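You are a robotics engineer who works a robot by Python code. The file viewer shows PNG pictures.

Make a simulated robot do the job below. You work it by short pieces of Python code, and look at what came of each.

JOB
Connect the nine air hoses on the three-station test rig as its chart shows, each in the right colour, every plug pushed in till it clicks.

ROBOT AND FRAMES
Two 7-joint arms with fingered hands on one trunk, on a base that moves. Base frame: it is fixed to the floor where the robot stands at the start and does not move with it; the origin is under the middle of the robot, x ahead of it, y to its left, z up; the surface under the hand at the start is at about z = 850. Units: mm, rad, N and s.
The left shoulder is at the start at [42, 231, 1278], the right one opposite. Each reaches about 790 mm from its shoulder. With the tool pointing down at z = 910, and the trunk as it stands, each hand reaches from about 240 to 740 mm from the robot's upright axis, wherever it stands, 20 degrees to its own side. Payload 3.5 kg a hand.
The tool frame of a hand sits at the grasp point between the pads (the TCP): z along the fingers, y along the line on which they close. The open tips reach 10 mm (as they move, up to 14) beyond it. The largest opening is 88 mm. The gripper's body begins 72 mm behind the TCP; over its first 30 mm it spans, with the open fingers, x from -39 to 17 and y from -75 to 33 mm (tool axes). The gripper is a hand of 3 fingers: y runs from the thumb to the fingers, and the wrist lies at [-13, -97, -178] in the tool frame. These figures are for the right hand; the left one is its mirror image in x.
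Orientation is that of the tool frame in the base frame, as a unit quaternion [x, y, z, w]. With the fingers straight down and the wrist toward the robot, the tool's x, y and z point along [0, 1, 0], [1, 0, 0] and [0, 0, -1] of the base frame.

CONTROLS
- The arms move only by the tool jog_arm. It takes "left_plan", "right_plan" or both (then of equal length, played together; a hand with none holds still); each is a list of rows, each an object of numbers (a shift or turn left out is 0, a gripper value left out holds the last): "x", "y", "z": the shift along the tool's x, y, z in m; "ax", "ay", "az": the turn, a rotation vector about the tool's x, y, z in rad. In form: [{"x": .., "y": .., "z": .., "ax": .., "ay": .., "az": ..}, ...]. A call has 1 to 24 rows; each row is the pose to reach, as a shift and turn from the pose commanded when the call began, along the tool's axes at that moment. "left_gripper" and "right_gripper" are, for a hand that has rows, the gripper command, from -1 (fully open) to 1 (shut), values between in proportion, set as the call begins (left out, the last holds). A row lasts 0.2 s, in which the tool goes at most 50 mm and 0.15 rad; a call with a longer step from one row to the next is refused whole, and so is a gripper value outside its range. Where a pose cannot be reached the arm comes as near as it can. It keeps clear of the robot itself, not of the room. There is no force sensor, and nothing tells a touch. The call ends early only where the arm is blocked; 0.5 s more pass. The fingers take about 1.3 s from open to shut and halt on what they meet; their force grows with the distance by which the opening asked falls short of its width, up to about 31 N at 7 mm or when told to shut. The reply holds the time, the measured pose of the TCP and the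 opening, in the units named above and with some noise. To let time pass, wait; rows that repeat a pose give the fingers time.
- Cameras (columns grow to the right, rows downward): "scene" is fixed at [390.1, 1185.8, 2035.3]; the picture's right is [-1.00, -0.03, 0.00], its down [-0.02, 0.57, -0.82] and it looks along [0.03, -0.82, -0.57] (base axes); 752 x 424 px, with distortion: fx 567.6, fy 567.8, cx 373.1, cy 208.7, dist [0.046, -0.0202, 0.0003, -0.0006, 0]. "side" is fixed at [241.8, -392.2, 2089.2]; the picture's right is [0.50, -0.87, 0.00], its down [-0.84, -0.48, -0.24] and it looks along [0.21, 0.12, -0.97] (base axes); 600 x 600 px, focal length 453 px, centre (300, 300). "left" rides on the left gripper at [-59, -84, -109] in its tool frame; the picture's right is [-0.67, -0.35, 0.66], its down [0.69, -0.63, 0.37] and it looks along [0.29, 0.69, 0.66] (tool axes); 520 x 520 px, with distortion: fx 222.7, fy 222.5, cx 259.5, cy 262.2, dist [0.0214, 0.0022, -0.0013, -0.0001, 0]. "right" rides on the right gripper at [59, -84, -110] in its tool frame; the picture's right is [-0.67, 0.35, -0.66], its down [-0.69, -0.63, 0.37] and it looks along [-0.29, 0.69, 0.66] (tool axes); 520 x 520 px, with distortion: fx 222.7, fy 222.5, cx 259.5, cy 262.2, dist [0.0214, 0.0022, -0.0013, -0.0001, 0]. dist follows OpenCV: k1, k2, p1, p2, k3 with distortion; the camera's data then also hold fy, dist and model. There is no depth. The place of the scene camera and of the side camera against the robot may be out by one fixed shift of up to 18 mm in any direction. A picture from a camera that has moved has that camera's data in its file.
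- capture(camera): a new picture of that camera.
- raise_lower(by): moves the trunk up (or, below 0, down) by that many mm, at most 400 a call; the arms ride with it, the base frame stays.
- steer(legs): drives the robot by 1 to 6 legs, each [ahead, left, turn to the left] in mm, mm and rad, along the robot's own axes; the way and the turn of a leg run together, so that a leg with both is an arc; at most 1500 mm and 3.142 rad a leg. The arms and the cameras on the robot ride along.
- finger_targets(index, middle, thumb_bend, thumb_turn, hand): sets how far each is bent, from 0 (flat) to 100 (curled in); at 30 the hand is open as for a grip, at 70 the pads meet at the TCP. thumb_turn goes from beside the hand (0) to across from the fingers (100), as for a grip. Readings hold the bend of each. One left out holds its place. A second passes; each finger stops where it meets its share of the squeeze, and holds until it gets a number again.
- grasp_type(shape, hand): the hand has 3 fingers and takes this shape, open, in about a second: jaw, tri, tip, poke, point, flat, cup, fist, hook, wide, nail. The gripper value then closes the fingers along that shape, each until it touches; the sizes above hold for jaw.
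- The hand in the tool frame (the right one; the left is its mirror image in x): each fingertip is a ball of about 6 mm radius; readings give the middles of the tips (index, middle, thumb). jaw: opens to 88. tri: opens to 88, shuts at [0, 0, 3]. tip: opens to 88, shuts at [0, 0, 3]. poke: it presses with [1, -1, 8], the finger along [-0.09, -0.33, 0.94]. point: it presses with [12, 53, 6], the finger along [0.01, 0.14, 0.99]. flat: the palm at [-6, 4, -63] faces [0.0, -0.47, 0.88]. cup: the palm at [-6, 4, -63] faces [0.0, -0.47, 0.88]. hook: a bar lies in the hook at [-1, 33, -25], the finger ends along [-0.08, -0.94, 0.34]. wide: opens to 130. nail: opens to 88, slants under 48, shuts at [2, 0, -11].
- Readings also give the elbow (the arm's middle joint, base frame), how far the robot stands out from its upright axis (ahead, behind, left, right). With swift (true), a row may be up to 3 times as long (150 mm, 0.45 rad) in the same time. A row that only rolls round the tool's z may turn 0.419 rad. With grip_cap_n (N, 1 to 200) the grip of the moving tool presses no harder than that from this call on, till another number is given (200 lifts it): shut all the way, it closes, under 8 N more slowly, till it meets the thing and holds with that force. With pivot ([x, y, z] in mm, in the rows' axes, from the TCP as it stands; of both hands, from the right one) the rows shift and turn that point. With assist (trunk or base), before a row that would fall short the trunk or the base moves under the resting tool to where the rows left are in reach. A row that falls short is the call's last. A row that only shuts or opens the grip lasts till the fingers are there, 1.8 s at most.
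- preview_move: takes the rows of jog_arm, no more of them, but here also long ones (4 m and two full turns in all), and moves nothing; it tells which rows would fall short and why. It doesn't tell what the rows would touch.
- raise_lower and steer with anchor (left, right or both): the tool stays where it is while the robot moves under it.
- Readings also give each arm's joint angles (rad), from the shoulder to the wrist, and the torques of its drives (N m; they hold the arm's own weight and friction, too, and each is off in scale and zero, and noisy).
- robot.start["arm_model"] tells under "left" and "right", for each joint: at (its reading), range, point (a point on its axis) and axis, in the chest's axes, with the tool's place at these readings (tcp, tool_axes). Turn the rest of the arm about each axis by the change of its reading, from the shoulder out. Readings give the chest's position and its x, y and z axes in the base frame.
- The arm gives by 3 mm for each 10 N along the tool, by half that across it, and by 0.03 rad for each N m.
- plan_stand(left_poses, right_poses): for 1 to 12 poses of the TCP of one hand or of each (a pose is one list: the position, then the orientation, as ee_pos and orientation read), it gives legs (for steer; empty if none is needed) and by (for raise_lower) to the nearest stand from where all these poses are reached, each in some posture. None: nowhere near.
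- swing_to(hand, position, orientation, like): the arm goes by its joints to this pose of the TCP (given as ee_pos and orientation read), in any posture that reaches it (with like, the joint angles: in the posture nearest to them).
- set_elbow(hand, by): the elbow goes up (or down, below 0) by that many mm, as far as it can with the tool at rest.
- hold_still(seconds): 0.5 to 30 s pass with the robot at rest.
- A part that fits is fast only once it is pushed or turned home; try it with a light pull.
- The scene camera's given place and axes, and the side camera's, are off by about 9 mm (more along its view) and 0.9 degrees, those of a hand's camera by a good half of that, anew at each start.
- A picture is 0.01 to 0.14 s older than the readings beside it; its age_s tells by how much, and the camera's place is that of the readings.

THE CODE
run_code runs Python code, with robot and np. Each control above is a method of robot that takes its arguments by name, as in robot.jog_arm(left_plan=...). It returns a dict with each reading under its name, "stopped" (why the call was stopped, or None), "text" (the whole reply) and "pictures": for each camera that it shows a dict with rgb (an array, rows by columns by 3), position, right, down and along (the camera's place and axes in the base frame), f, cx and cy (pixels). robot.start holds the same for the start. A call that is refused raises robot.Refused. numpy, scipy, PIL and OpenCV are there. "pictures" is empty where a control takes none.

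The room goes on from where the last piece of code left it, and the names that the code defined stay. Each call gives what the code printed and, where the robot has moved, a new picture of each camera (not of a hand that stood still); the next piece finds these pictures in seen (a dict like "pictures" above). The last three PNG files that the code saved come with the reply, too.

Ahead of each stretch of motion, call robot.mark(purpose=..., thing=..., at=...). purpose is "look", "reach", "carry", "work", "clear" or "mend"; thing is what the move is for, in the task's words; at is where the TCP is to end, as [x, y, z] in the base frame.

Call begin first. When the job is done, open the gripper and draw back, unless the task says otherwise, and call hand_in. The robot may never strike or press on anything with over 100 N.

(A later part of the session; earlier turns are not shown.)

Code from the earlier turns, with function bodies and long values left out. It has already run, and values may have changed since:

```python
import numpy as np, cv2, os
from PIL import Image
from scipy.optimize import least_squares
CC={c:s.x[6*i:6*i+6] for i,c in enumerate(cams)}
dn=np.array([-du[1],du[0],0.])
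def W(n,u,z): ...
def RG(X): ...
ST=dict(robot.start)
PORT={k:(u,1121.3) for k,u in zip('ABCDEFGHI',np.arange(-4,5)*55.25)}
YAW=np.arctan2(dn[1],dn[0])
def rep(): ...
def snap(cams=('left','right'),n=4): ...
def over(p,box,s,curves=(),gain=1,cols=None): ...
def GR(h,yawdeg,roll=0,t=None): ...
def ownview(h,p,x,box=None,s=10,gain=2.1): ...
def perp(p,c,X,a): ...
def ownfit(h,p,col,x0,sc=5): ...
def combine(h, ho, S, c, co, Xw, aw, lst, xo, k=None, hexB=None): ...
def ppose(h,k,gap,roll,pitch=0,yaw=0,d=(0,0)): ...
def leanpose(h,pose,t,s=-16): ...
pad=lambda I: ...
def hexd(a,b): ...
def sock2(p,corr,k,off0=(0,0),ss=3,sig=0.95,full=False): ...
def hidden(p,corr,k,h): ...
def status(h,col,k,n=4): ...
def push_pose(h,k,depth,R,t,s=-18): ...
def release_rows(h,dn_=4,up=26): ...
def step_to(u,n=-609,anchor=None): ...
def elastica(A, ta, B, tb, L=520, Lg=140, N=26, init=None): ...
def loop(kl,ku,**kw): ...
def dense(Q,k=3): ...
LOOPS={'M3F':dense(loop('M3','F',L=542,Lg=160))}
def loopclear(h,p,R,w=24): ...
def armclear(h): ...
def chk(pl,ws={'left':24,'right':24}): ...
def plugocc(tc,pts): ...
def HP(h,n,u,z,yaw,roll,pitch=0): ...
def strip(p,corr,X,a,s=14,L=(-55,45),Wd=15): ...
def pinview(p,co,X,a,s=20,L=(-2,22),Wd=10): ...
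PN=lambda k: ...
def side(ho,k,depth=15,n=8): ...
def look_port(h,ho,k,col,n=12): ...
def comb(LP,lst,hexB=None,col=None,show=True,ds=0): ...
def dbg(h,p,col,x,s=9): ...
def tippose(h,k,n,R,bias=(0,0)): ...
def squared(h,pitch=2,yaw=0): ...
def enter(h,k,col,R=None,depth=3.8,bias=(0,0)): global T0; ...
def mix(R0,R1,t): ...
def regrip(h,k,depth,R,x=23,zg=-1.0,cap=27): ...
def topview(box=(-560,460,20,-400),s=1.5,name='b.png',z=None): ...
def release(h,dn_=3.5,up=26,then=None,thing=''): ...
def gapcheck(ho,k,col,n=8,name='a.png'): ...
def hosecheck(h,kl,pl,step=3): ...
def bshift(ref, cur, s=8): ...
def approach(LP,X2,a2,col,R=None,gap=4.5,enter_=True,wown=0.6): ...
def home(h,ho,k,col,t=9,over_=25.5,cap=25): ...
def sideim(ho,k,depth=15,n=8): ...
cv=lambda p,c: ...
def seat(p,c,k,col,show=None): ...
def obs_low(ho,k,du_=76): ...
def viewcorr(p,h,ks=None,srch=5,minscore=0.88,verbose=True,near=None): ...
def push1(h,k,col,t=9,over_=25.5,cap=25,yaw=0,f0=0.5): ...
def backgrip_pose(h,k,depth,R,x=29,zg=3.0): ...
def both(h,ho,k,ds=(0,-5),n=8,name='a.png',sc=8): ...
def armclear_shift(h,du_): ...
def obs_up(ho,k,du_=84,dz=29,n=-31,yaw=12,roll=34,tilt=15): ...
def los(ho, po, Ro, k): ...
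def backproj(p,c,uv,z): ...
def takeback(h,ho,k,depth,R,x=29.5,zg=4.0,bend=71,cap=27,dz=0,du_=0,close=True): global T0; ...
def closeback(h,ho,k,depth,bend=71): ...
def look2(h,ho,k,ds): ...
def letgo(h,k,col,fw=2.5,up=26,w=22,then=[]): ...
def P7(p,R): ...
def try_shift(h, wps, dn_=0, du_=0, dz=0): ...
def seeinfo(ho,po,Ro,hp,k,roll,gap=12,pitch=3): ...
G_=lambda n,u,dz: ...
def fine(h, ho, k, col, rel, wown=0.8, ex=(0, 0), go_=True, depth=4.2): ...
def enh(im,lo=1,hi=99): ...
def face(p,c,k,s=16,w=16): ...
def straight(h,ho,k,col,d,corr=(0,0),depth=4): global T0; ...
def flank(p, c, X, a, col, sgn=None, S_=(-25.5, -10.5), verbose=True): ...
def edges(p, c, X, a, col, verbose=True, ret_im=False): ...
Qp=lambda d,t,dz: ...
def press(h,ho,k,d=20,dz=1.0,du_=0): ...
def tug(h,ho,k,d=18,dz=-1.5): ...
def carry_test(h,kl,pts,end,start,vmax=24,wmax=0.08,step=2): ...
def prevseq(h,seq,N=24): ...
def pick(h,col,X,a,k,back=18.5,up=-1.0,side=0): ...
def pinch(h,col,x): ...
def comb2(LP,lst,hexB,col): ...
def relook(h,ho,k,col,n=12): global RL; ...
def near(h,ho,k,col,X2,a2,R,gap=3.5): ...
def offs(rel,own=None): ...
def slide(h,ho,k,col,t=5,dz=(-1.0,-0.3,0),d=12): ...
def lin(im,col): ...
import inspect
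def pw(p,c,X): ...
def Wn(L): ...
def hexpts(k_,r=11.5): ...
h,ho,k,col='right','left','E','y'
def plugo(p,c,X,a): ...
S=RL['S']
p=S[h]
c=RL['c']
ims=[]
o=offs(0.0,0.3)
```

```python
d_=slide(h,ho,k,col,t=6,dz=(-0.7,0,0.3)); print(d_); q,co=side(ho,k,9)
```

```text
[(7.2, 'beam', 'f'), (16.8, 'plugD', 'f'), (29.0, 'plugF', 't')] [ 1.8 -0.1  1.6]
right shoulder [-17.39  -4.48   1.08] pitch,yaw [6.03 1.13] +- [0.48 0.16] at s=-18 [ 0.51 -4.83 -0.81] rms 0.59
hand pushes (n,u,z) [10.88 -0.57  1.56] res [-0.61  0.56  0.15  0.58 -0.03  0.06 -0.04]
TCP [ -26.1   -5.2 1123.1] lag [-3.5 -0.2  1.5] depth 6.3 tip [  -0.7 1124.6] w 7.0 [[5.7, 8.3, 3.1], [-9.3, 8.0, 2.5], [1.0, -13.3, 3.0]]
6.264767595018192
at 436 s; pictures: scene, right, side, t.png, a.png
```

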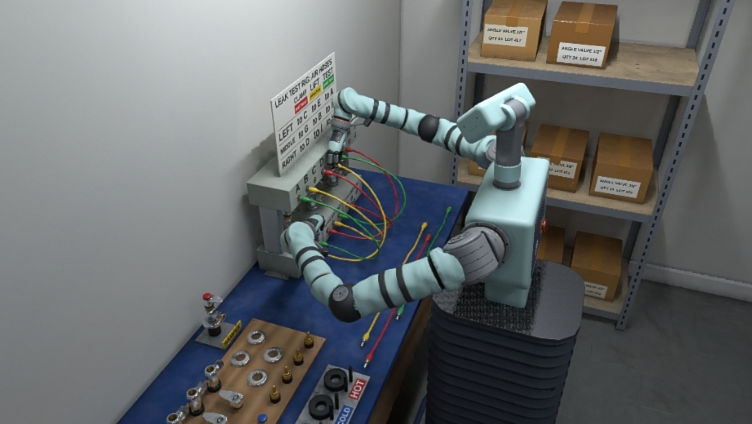

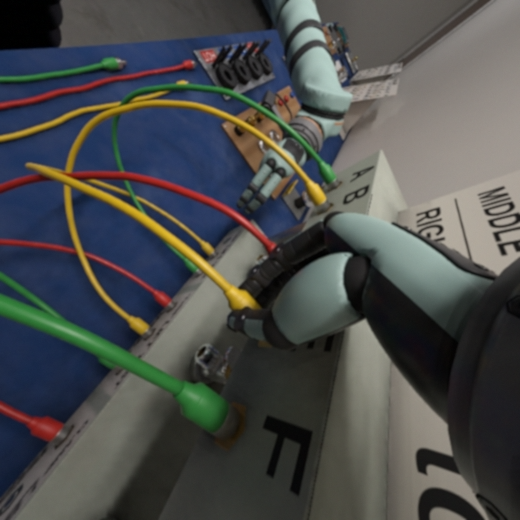

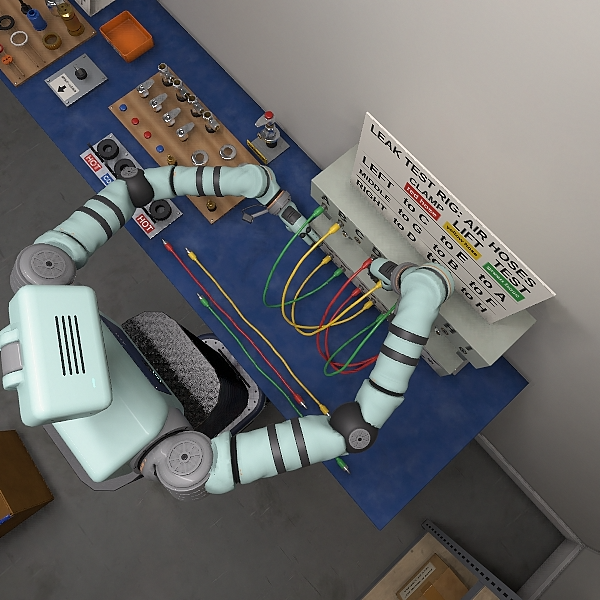

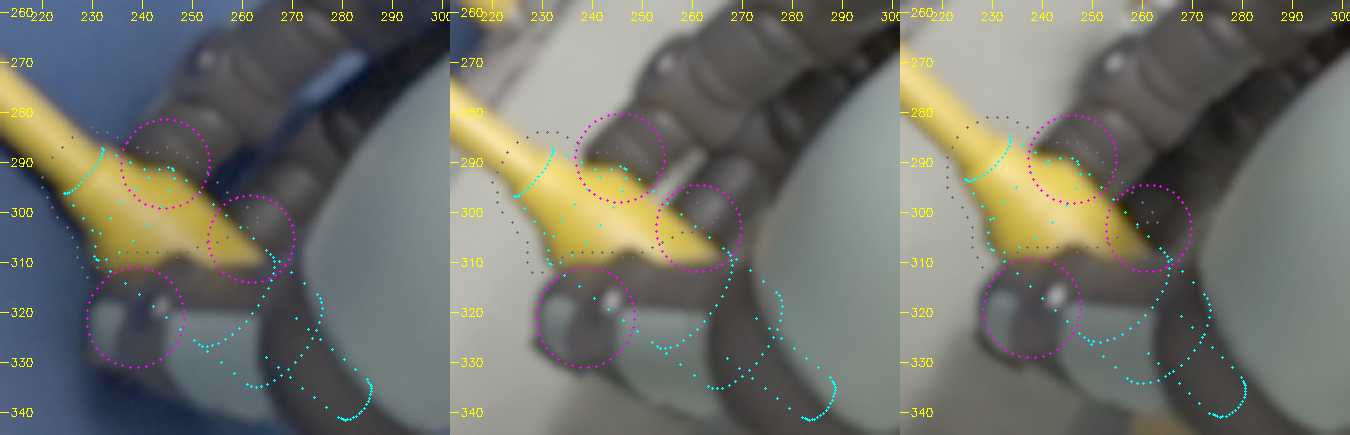

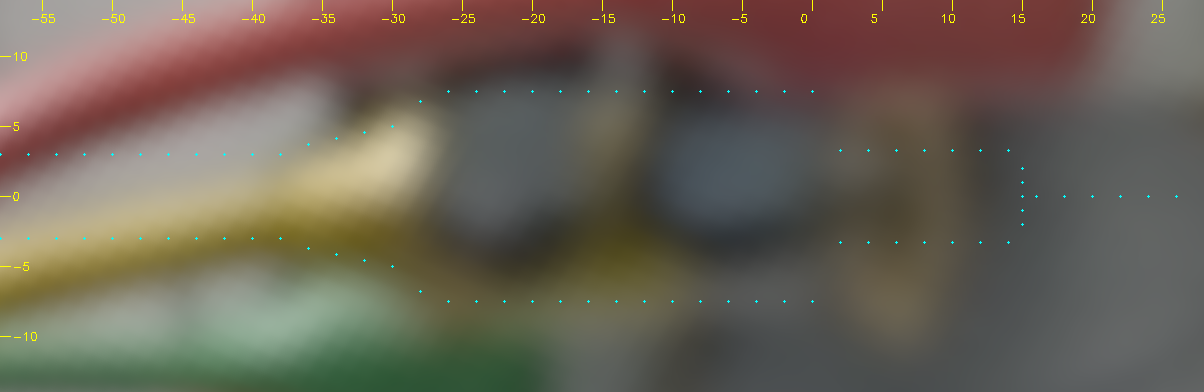

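```python
takeback(h,ho,k,8.2,GR(h,0,-6,10),dz=-1.0,x=30)
```

```text
shift [-14.7   4.8   1.7] turn 3.1 [(10.1, 'beam', 'f'), (18.1, 'plugD', 'f'), (20.5, 'plugF', 't')]
no sockets
open at [ -37.    -0.1 1124. ] wanted [ -37.3   -0.2 1123.3]
hand pushes (n,u,z) [ 2.96 -1.03 -1.82] res [-0.54  0.05  0.32  0.21 -0.01  0.01 -0.05]
[[5.1, 8.1, 3.6], [-9.1, 16.0, 2.6], [-0.1, -8.0, 3.2]] [67.0, 61.0, 70.0, 100.0] 438.9
no sockets
TCP [ -39.     1.5 1125.4] lag [-1.7  1.7  2.1] pinch [ -40.8    1.8 1121.7] port [   0.  1122.4]
at 439 s; pictures: scene, right, side, b.png, a.png
```

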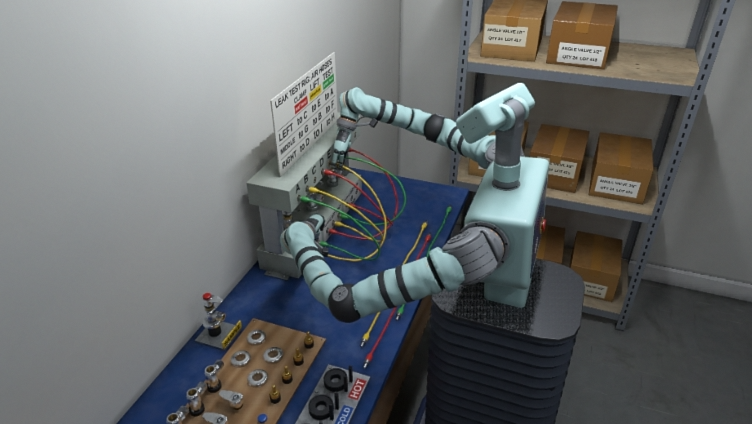

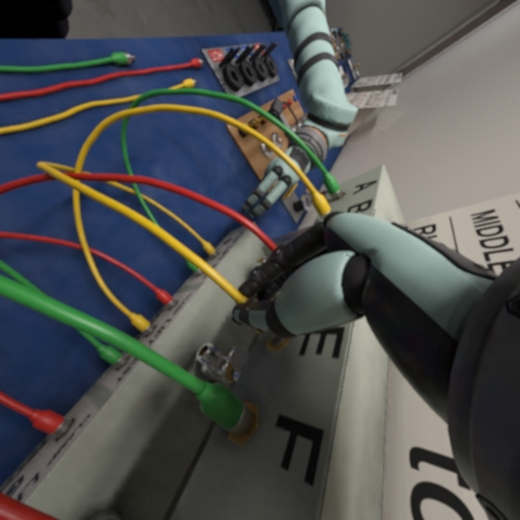

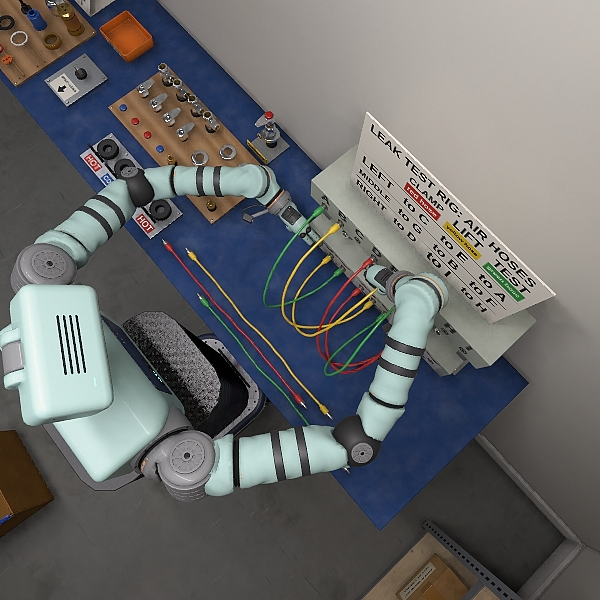

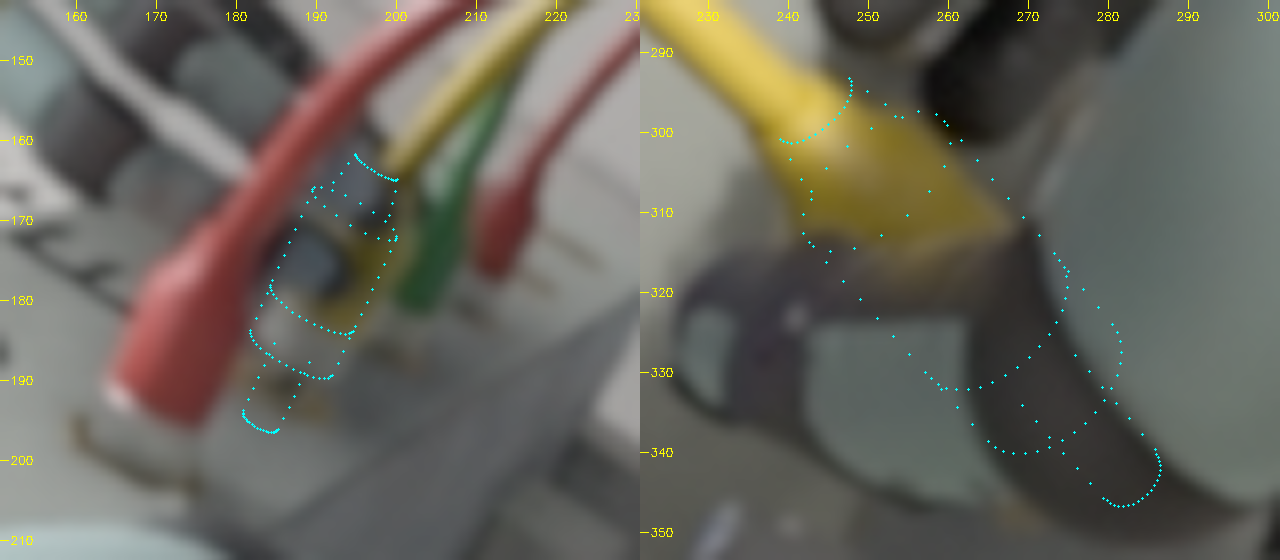

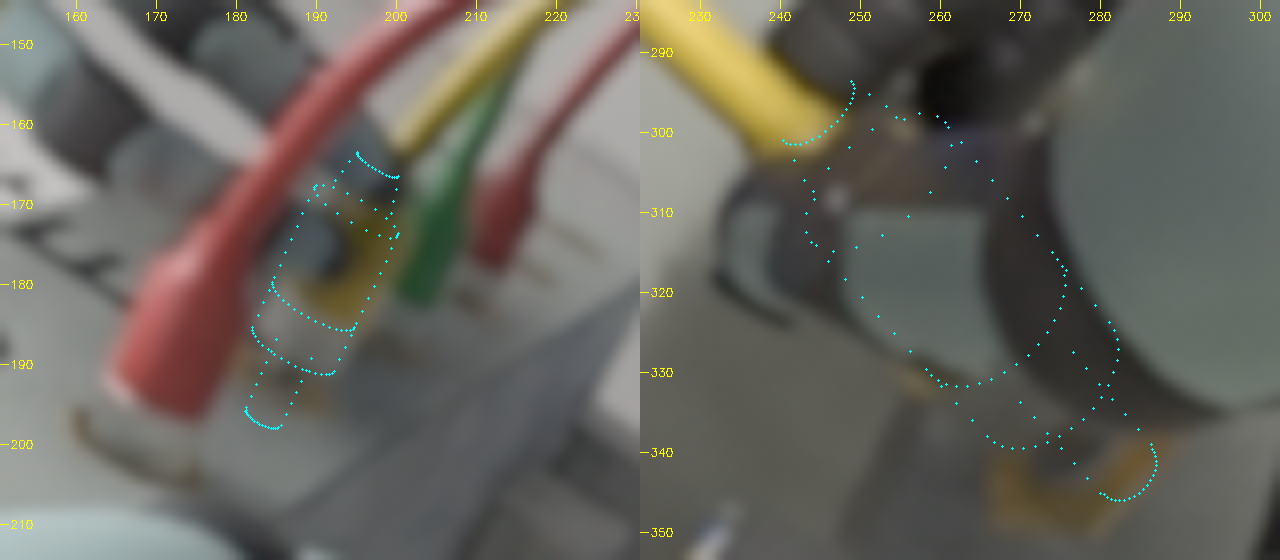

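```python
S,C=press(h,ho,k,d=20.5,dz=2.0,du_=-0.4)
```

```text
hand pushes (n,u,z) [25.59 -0.28 -1.73] res [-0.19  0.45 -0.08  1.2  -0.12  0.03  0.01]
[[5.2, 7.4, 4.2], [-9.1, 16.0, 2.6], [3.1, -8.5, 3.5]] [68.0, 61.0, 68.0, 100.0] 440.7
no sockets
TCP [ -25.8   -0.2 1128.3] lag [-9.   0.4  3. ] pinch [ -29.3    0.8 1123.9] port [   0.  1122.4]
at 441 s; pictures: scene, right, left, side, a.png
```

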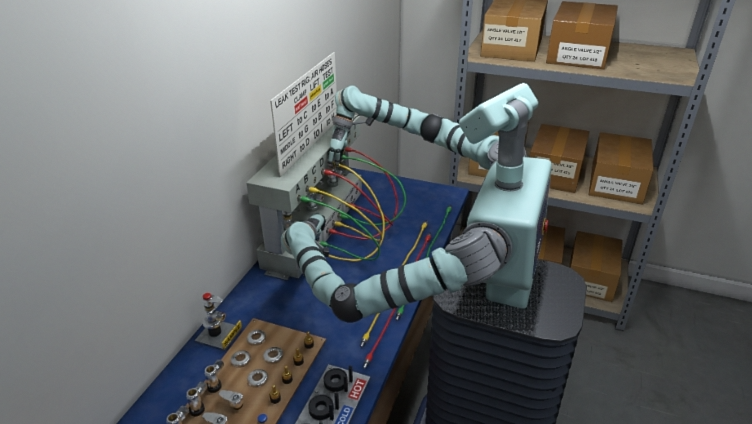

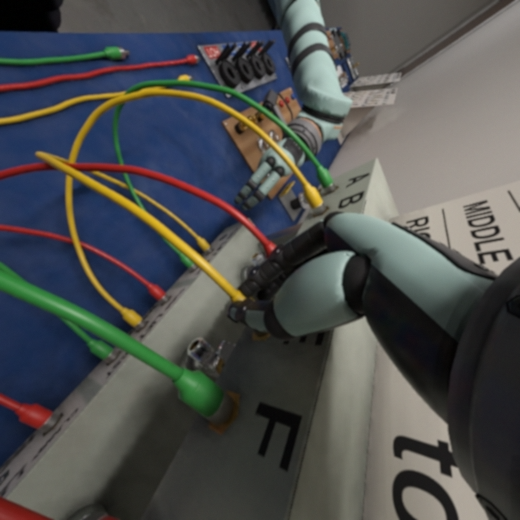

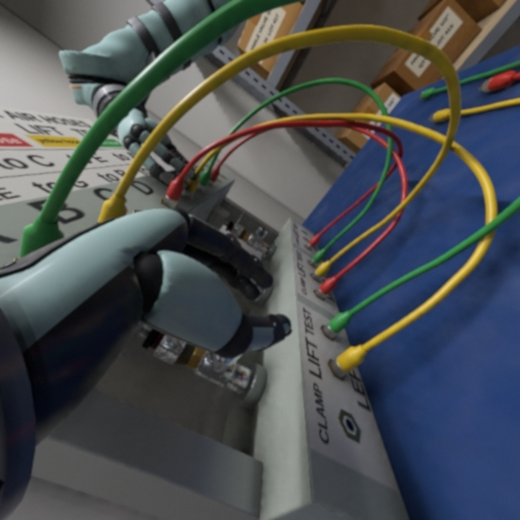

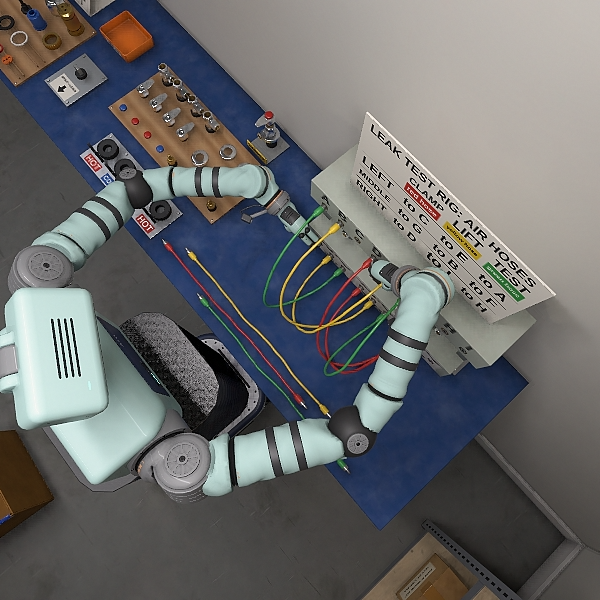

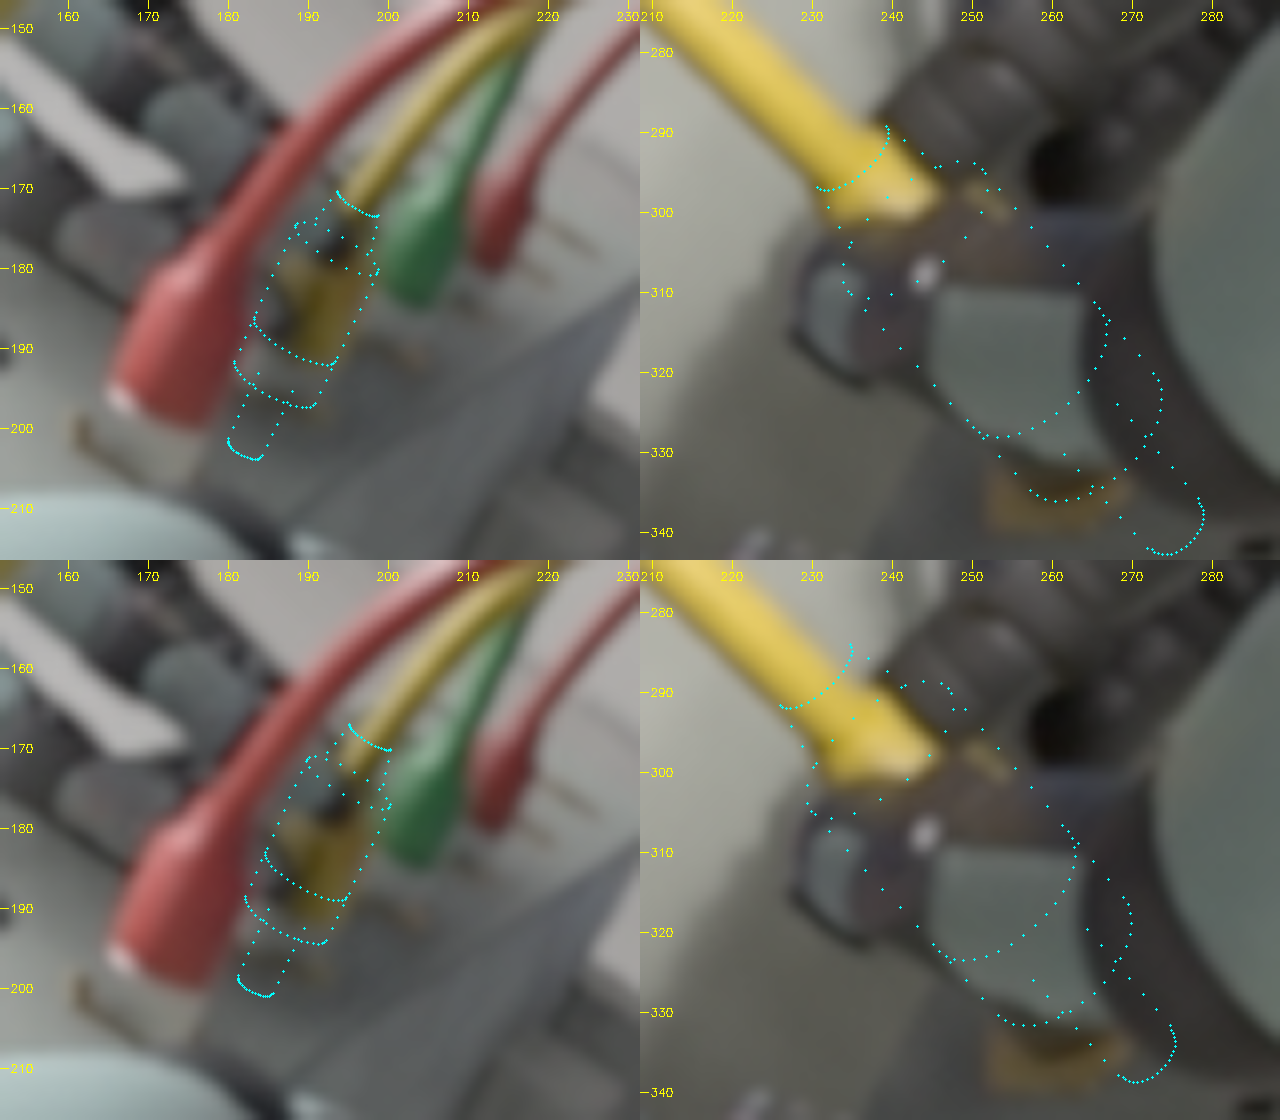

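```python
S,C=tug(h,ho,k,d=17,dz=-1.2)
```

```text
hand pushes (n,u,z) [-4.91  0.12 -2.05] res [-0.9   0.76  0.2   0.33 -0.01  0.11  0.03]
[[5.0, 6.5, 3.6], [-8.6, 10.1, 2.7], [-0.4, -9.8, 2.8]] [69.0, 67.0, 69.0, 100.0] 442.0
no sockets
TCP [ -33.    -2.1 1126.8] lag [ 0.8 -1.5  2.7] pinch [ -34.7   -0.1 1123.4] port [   0.  1122.4]
at 442 s; pictures: scene, right, left, side, a.png
```

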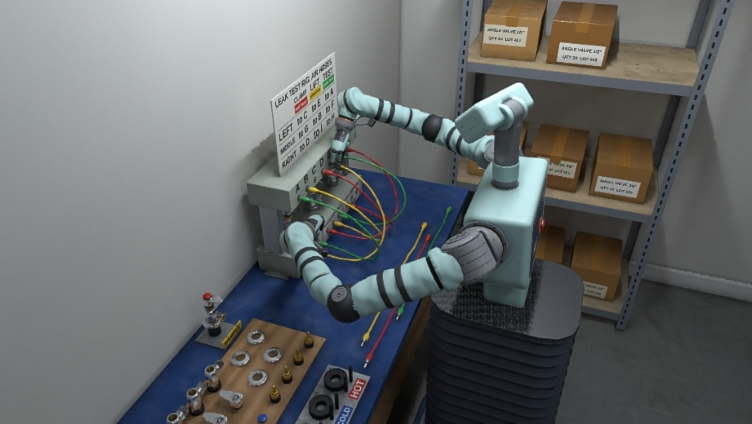

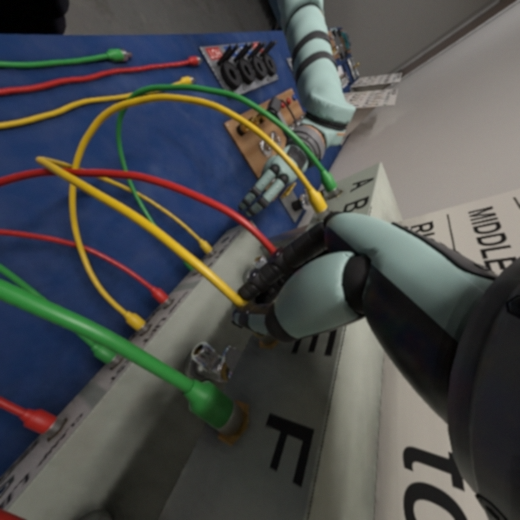

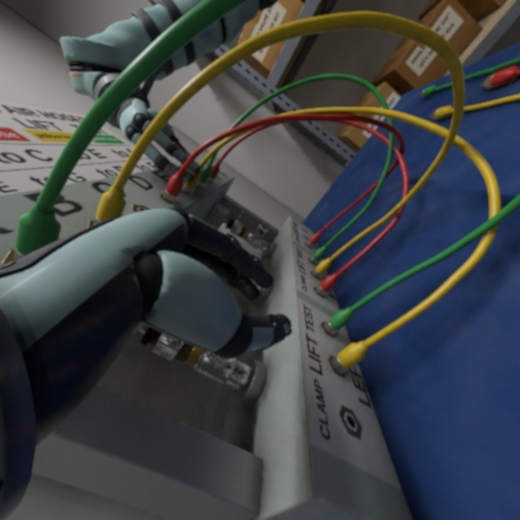

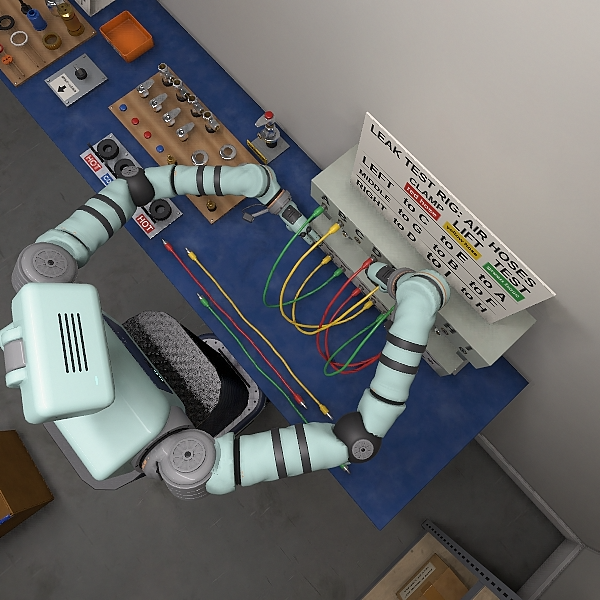

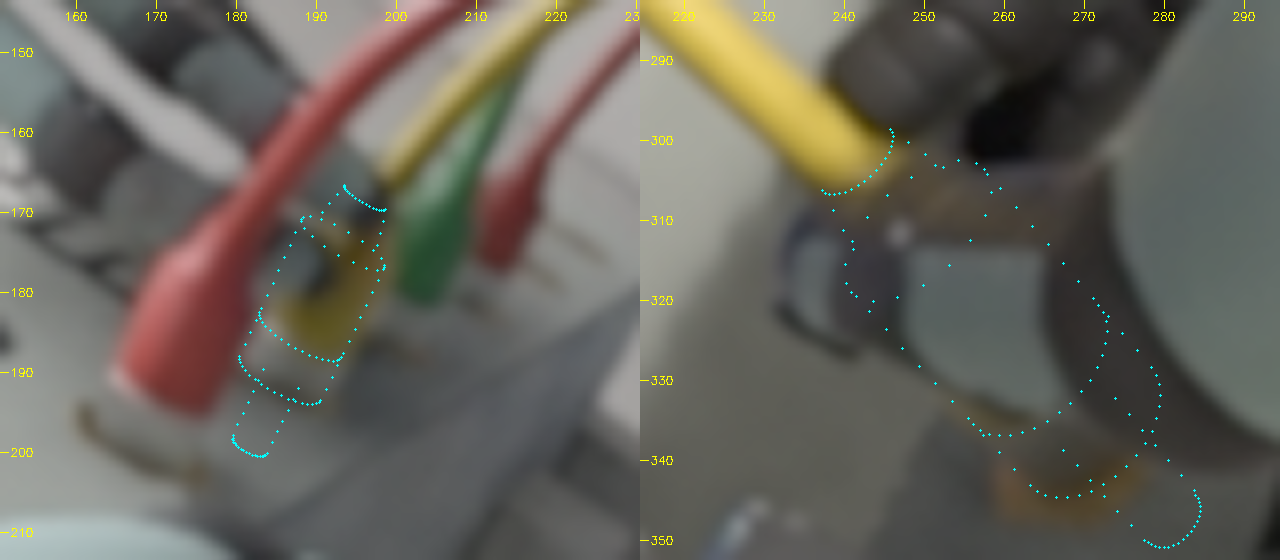

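```python
letgo(h,k,col,w=22)
q,co=gapcheck(ho,k,col,n=16)
for k_,cl in (('E','y'),('D','r'),('F','g'),('B','y'),('L2','y'),('L3','g')): seat(q,co,k_,cl)
LOOPS['L2E']=dense(loop('L2','E',L=542,Lg=160))
P=topview(); rep()
```

```text
E left shoulder n -0.93 lat [-0.3  0.9] [-0.1  2.4] dist 355.0 behind 21.0 rms 0.61
D left shoulder n -1.26 lat [-0.5  1.7] [1.3 1.9] dist 306.0 behind 24.0 rms 0.63
F left shoulder n -2.02 lat [0. 0.] [-0.2 -1.5] dist 405.0 behind 18.0 rms 0.54
B left shoulder n -0.77 lat [1.1 2.5] [6.9 1.3] dist 217.0 behind 35.0 rms 1.52
L2 left shoulder n 0.64 lat [1.7 0. ] [1.3 1.3] dist 249.0 behind 30.0 rms 0.79
L3 left shoulder n -1.62 lat [1.  1.5] [-1.5  0.7] dist 281.0 behind 26.0 rms 0.69
left nuz [ -47.8 -207.3  995.7] err [-0.8 -0.3  0.7] rot(mrad) [ 3. -0.  4.] w 23.2 q [1.038, 0.635, -0.852, 1.337, 2.234, -0.888, -0.932] elbow [-303. -557. 1099.]
right nuz [ -39.1   -3.8 1151.2] err [ 0.2 -0.7 -0.7] rot(mrad) [ 2. -0. -0.] w 21.1 q [1.375, 0.911, -0.702, 1.255, 2.365, -1.906, -0.389] elbow [-299.  188. 1227.]
clock 443.3 chest [-610.2 -207.8 1214.1]
at 443 s; pictures: scene, right, side, a.png, b.png
```

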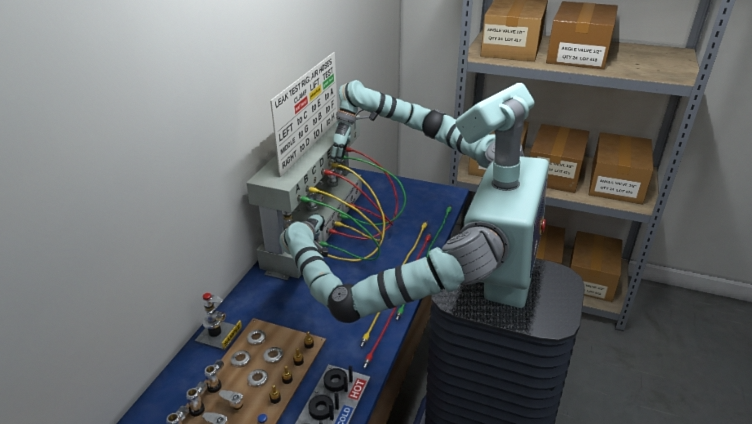

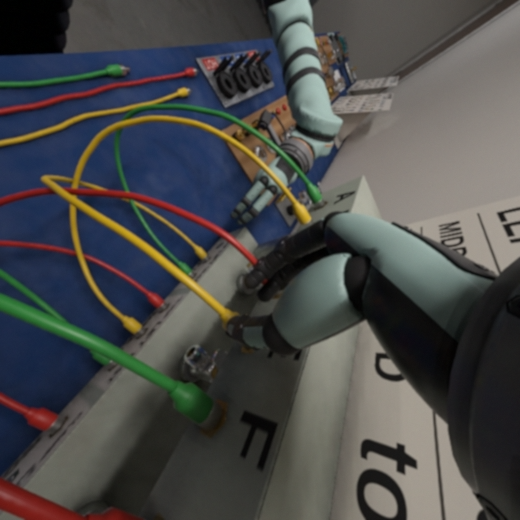

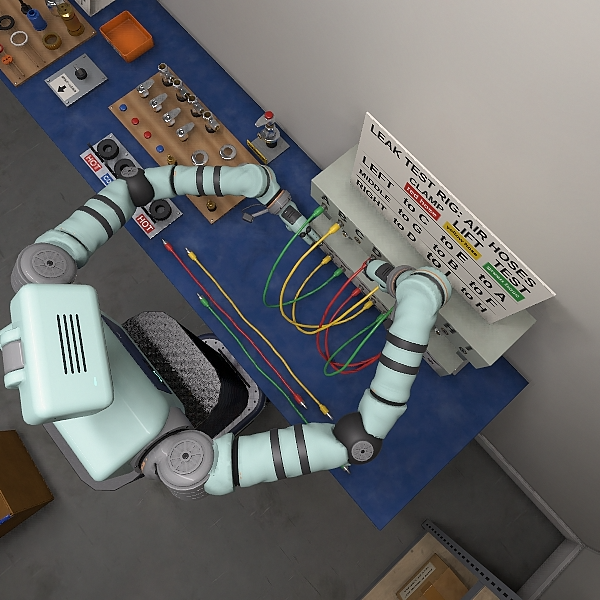

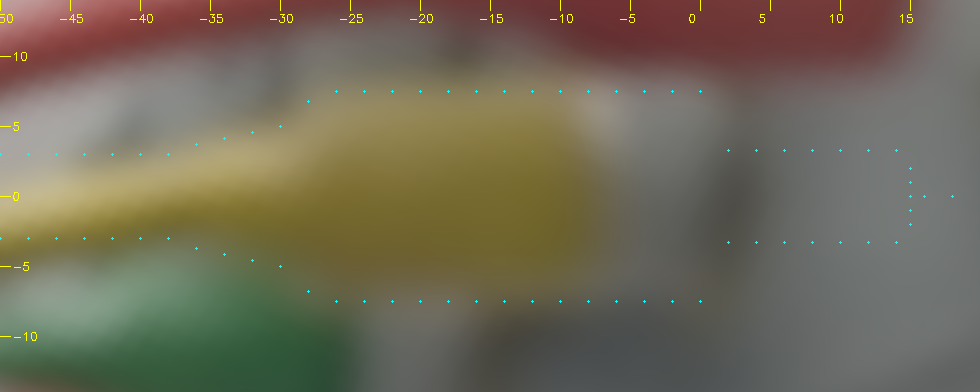

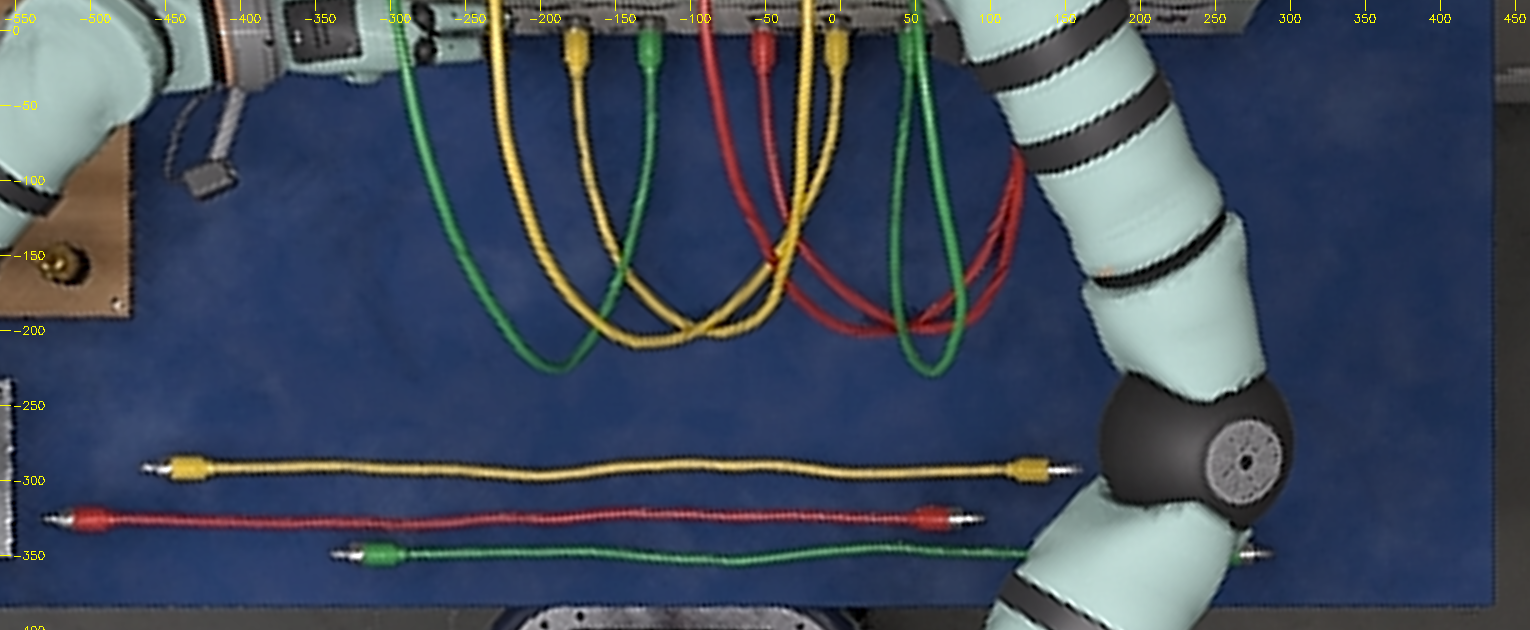

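```python
print({k_:v for k_,v in ST.items() if k_ not in('pictures','text')})
S=snap(('side','scene'),8)
x_,y_,th=ST['robot x, y, heading']; print(RG(np.array([x_,y_,0])),th-YAW)
def rect(n0,n1,u0,u1,z): return np.array([W(n,u,z) for n,u in[(n0+(n1-n0)*t,uu) for t in np.linspace(0,1,25) for uu in(u0,u1)]+[(nn,u0+(u1-u0)*t) for t in np.linspace(0,1,25) for nn in(n0,n1)]])
ims=[over(S['scene'],(376,60,752,424),2.5,[pw(S['scene'],CC['scene'],rect(-388,300,-900,440,0))],2.0),over(S['side'],(40,236,600,600),2.5,[pw(S['side'],CC['side'],rect(-388,300,-900,440,0))],2.0)]
Image.fromarray(ims[0]).save('a.png'); Image.fromarray(ims[1]).save('b.png')
```

```text
{'stopped': None, 'clock': 443.3, 'left_ee_pos': [614.2, -220.0, 995.7], 'left_orientation': [0.956, -0.118, 0.046, 0.266], 'left_width': 23.2, 'left_shape': 'jaw', 'left_bend': [60.0, 60.0, 59.0, 100.0], 'left_fingertips': [[-5.7, 17.1, 2.7], [9.5, 17.4, 2.4], [-0.6, -16.5, 1.7]], 'left_joint angles': [1.038, 0.635, -0.852, 1.337, 2.234, -0.888, -0.932], 'left_joint torques': [12.46, 3.47, 8.28, 1.18, 0.51, 0.22, -0.08], 'left_elbow': [487.0, 193.8, 1099.4], 'right_ee_pos': [556.3, -415.3, 1151.2], 'right_orientation': [0.158, 0.983, -0.063, 0.075], 'right_width': 21.1, 'right_shape': 'jaw', 'right_bend': [59.0, 60.0, 60.0, 100.0], 'right_fingertips': [[4.8, 17.6, 4.0], [-8.5, 17.0, 3.7], [0.0, -18.5, 2.8]], 'right_joint angles': [1.375, 0.911, -0.702, 1.255, 2.365, -1.906, -0.389], 'right_joint torques': [17.94, 5.06, 5.86, 0.6, 0.46, 0.05, -0.01], 'right_elbow': [248.0, -512.4, 1226.8], 'trunk travel left (down, up)': [-288.0, 167.0], 'robot x, y, heading': [88.1, -36.6, -0.339], 'stands out': [602.0, 263.0, 428.0, 470.0], 'chest position': [82.6, -36.7, 1214.1], 'chest axes': [[0.9405, -0.331, -0.077], [0.332, 0.9433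, 0.0003], [0.0725, -0.0258, 0.997]], 'arm_model': {'left': {'at': [2.18637, 0.52849, -1.3083, 1.41162, 2.14623, -1.92213, 1.98339], 'range': [[-1.15192, 2.96706], [-0.40143, 2.56563], [-2.56563, 2.56563], [0.03491, 2.51327], [-2.86234, 2.86234], [-2.86234, 2.86234], [-3.00197, 3.00197]], 'point': [[37.8, 175.2, 0.8], [54.0, 233.3, 30.8], [125.7, 238.0, 85.5], [293.9, 219.9, 214.5], [330.5, 136.5, 244.5], [360.5, -53.5, 272.2], [395.8, -53.7, 230.0]], 'axis': [[0.0004, -0.9559, -0.2939], [-0.5789, -0.2399, 0.7793], [-0.7941, -0.0512, -0.6056], [0.6071, -0.0199, -0.7944], [-0.1542, 0.9778, -0.1423], [-0.9295, 0.3467, -0.1258], [-0.641, 0.0025, 0.7675]], 'slides': [False, False, False, False, False, False, False], 'tcp': [466.2, -66.8, 99.5], 'tool_axes': [[-0.0001, 1.0, -0.0034], [0.9988, 0.0003, 0.05], [0.05, -0.0034, -0.9987]]}, 'right': {'at': [0.06685, 1.82963, 0.75957, 1.97449, 2.43247, -1.95058, 1.22208], 'range': [[-1.15192, 2.96706], [-0.40143, 2.56563], [-2.56563, 2.56563], [0.03491, 2.51327], [-2.86234, 2.86234], [-2.86234, 2.86234], [-3.00197, 3.00197]], 'point': [[37.7, -170.8, 1.4], [39.1, -238.2, 1.6], [39.3, -325.5, 24.9], [59.3, -523.6, 99.7], [123.8, -496.3, 165.2], [244.6, -388.4, 272.7], [279.8, -388.5, 230.4]], 'axis': [[-0.0006, -0.9548, 0.2972], [-0.9977, -0.0198, -0.0655], [0.0022, -0.9662, 0.2577], [-0.7365, 0.1727, 0.654], [0.6212, 0.5554, 0.5529], [0.9457, -0.2944, 0.1379], [0.6404, -0.0018, -0.7681]], 'slides': [False, False, False, False, False, False, False], 'tcp': [350.1, -376.1, 99.8], 'tool_axes': [[-0.001, 1.0, -0.0032], [0.9988, 0.0012, 0.0492], [0.0492, -0.0031, -0.9988]]}}, "left joints allow a turn about the tool's z of": [3.316, -0.349], "right joints allow a turn about the tool's z of": [2.618, -0.698]}
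[-604.99 -209.7     0.  ] -0.007906288423895291
at 443 s; pictures: a.png, b.png
```

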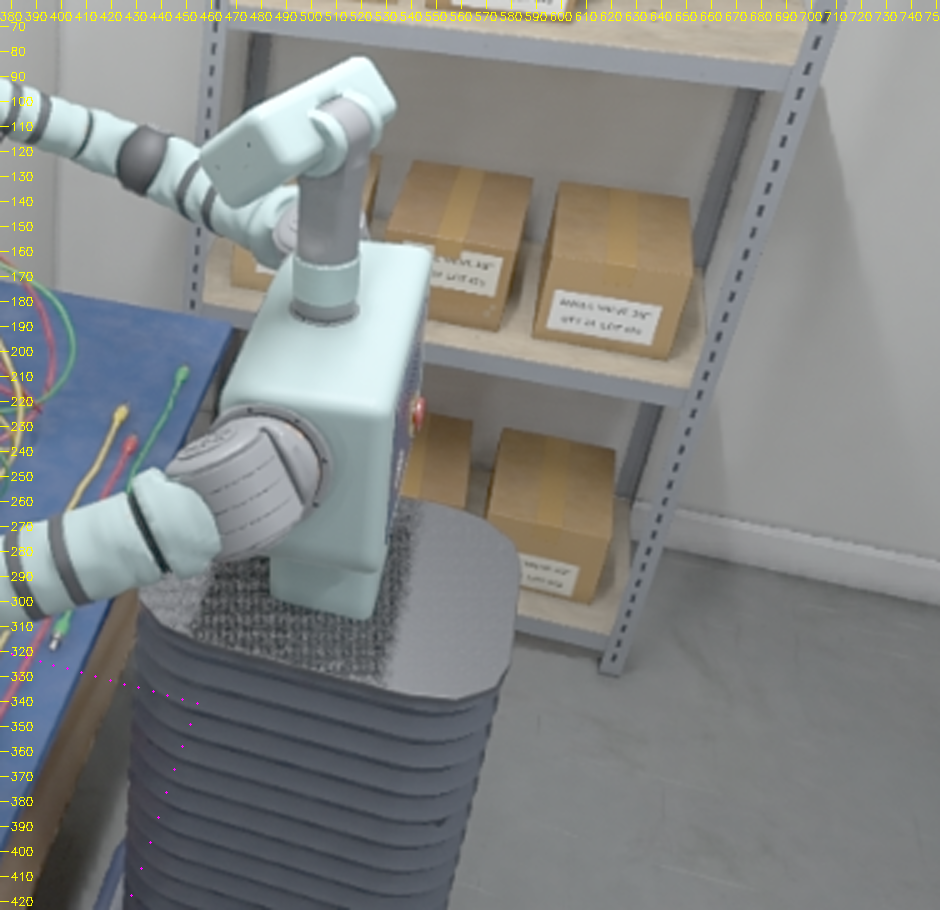

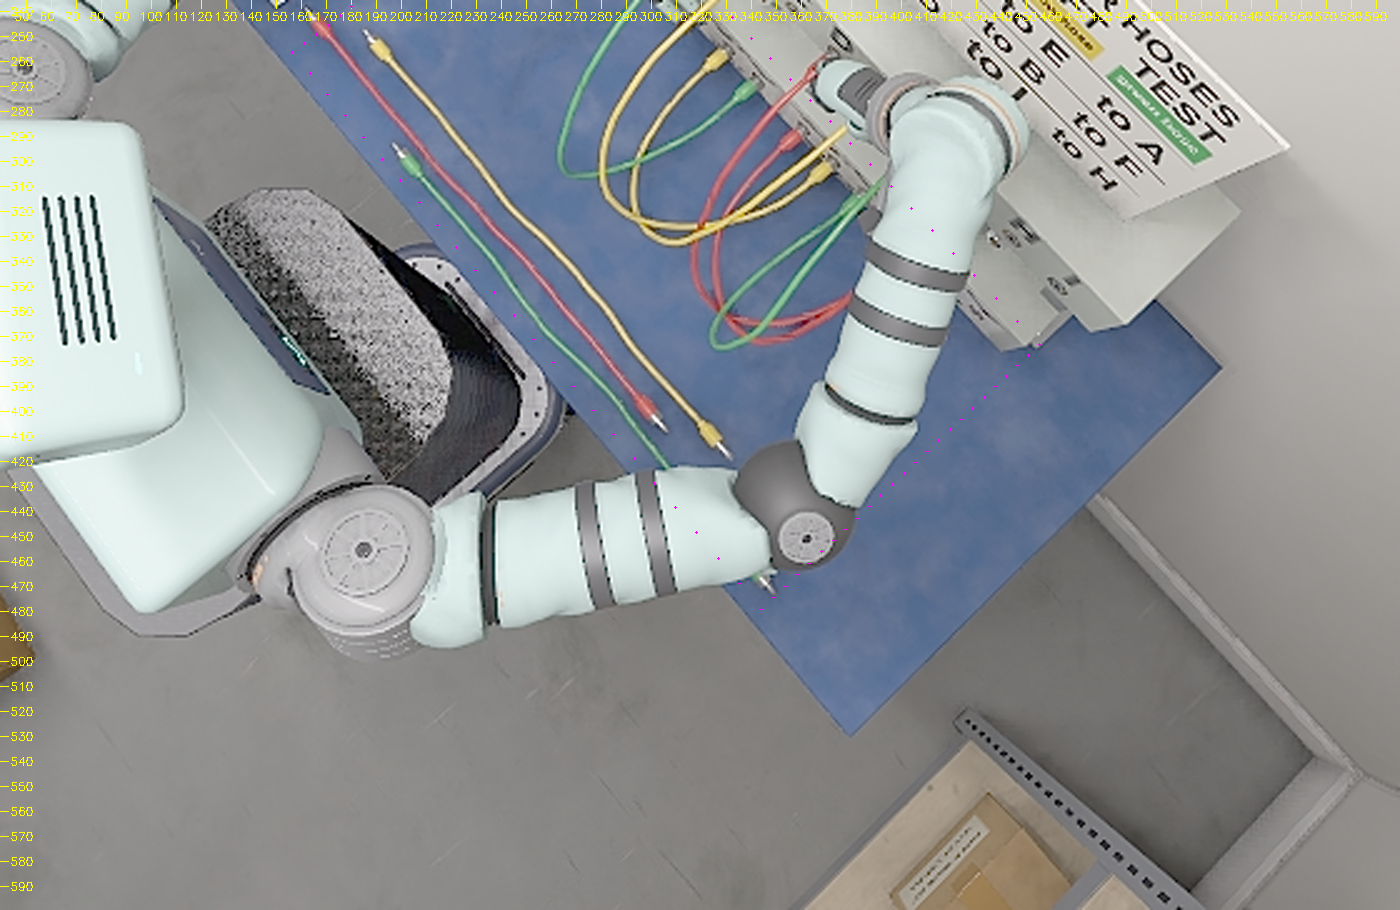

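```python
p0=dict(robot.start['pictures']['scene']); p0['rgbf']=p0['rgb'].astype(float); p0['cam']='scene'
for kk in S['scene']:
    if kk not in p0: p0[kk]=S['scene'][kk]
vl=np.array([W(-388,440,z) for z in np.linspace(0,850,35)])
a=over(p0,(360,150,560,424),3.5,[pw(S['scene'],CC['scene'],rect(-388,300,-900,440,0)),pw(S['scene'],CC['scene'],vl)],2.2)
b=over(S['scene'],(360,150,560,424),3.5,[pw(S['scene'],CC['scene'],vl)],2.2)
Image.fromarray(np.hstack([a,b])).save('a.png')
print(robot.start['stands out'], RG(np.zeros(3)), RG(np.array(S['scene']['position'])), RG(np.array(S['side']['position'])))
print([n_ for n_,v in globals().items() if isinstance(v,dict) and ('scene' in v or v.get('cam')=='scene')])
import os; print(os.listdir('.'))
```

```text
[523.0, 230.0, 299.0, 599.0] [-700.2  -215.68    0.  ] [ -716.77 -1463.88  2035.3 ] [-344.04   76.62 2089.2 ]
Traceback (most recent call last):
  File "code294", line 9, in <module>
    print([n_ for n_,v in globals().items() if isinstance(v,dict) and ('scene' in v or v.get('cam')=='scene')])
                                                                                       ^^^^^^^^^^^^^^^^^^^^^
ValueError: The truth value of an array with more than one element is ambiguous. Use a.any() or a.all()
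at 443 s; pictures: a.png
```

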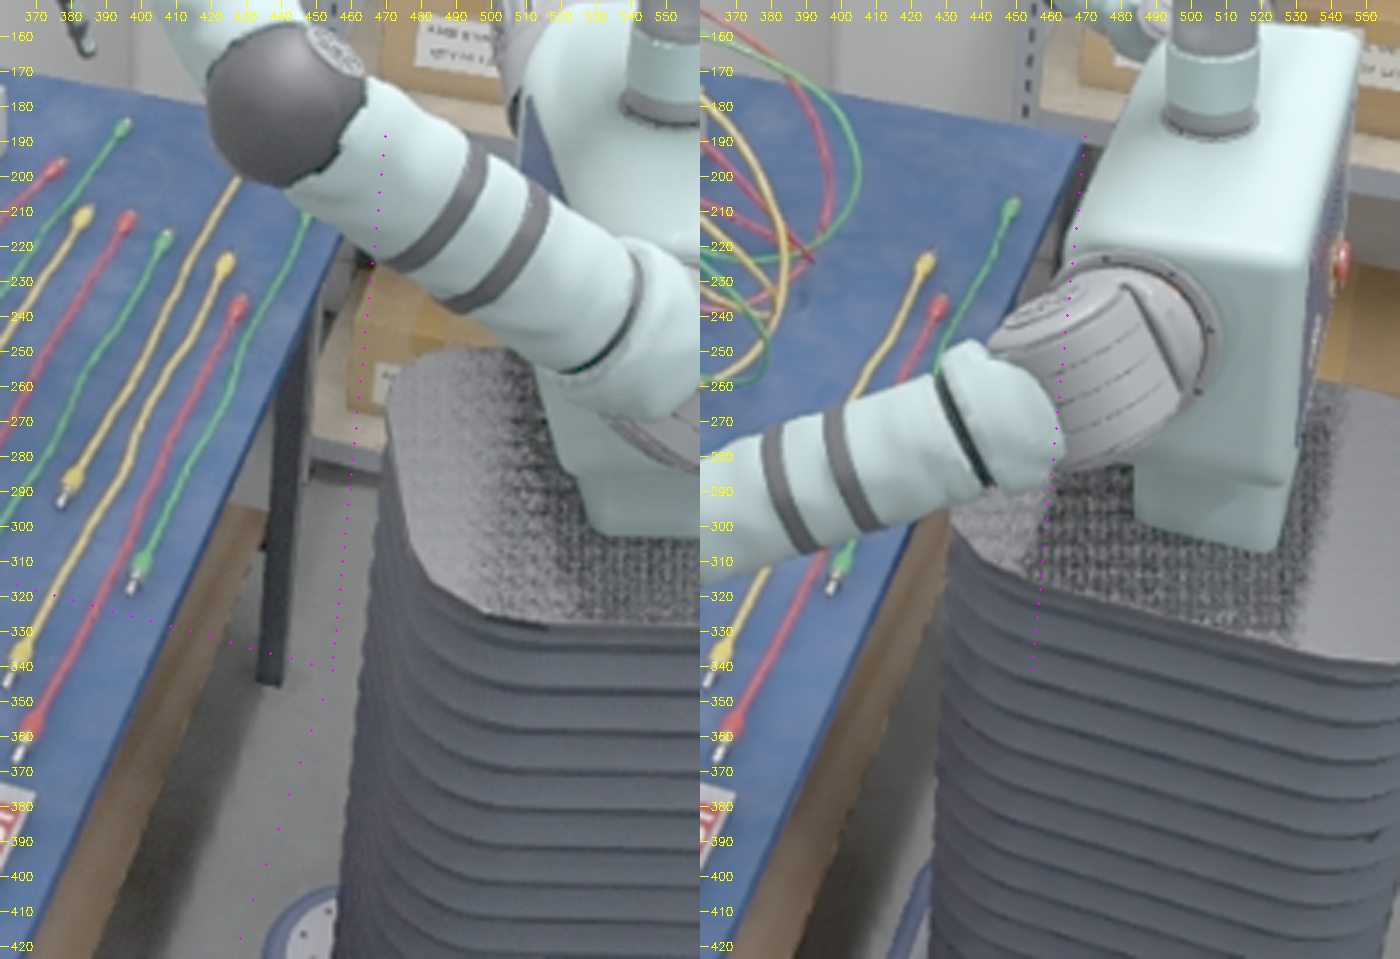

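```python
def backp(p,c,uv,z):
    s=least_squares(lambda x:(pw(p,c,W(x[0],x[1],z))[0]-uv),[-400,0]); return s.x.round()
for uv in((433,345),(440,346)): print('leg foot',backp(S['scene'],CC['scene'],np.array(uv),0))
for z in (150,200,250,300): print(z,'shelf front',backp(S['scene'],CC['scene'],np.array((436,297)),z),backp(S['scene'],CC['scene'],np.array((388,420)),z),
   'base (side cam)',[backp(S['side'],CC['side'],np.array(uv),z) for uv in((213,333),(228,343),(267,398),(263,412),(237,436))])
```

```text
leg foot [-300.  380.]
leg foot [-332.  386.]
150 shelf front [-262.  542.] [-271. -177.] base (side cam) [array([-410., -394.]), array([-389., -318.]), array([-412.,  -33.]), array([-461.,   -0.]), array([-602.,    3.])]
200 shelf front [-274.  489.] [-283. -211.] base (side cam) [array([-408., -382.]), array([-388., -308.]), array([-410.,  -30.]), array([-458.,    2.]), array([-595.,    5.])]
250 shelf front [-286.  436.] [-295. -245.] base (side cam) [array([-407., -370.]), array([-387., -298.]), array([-408.,  -27.]), array([-455.,    4.]), array([-589.,    7.])]
300 shelf front [-298.  383.] [-307. -279.] base (side cam) [array([-405., -358.]), array([-385., -288.]), array([-406.,  -24.]), array([-452.,    6.]), array([-582.,    9.])]
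at 443 s; pictures: none, as the robot has not moved
```

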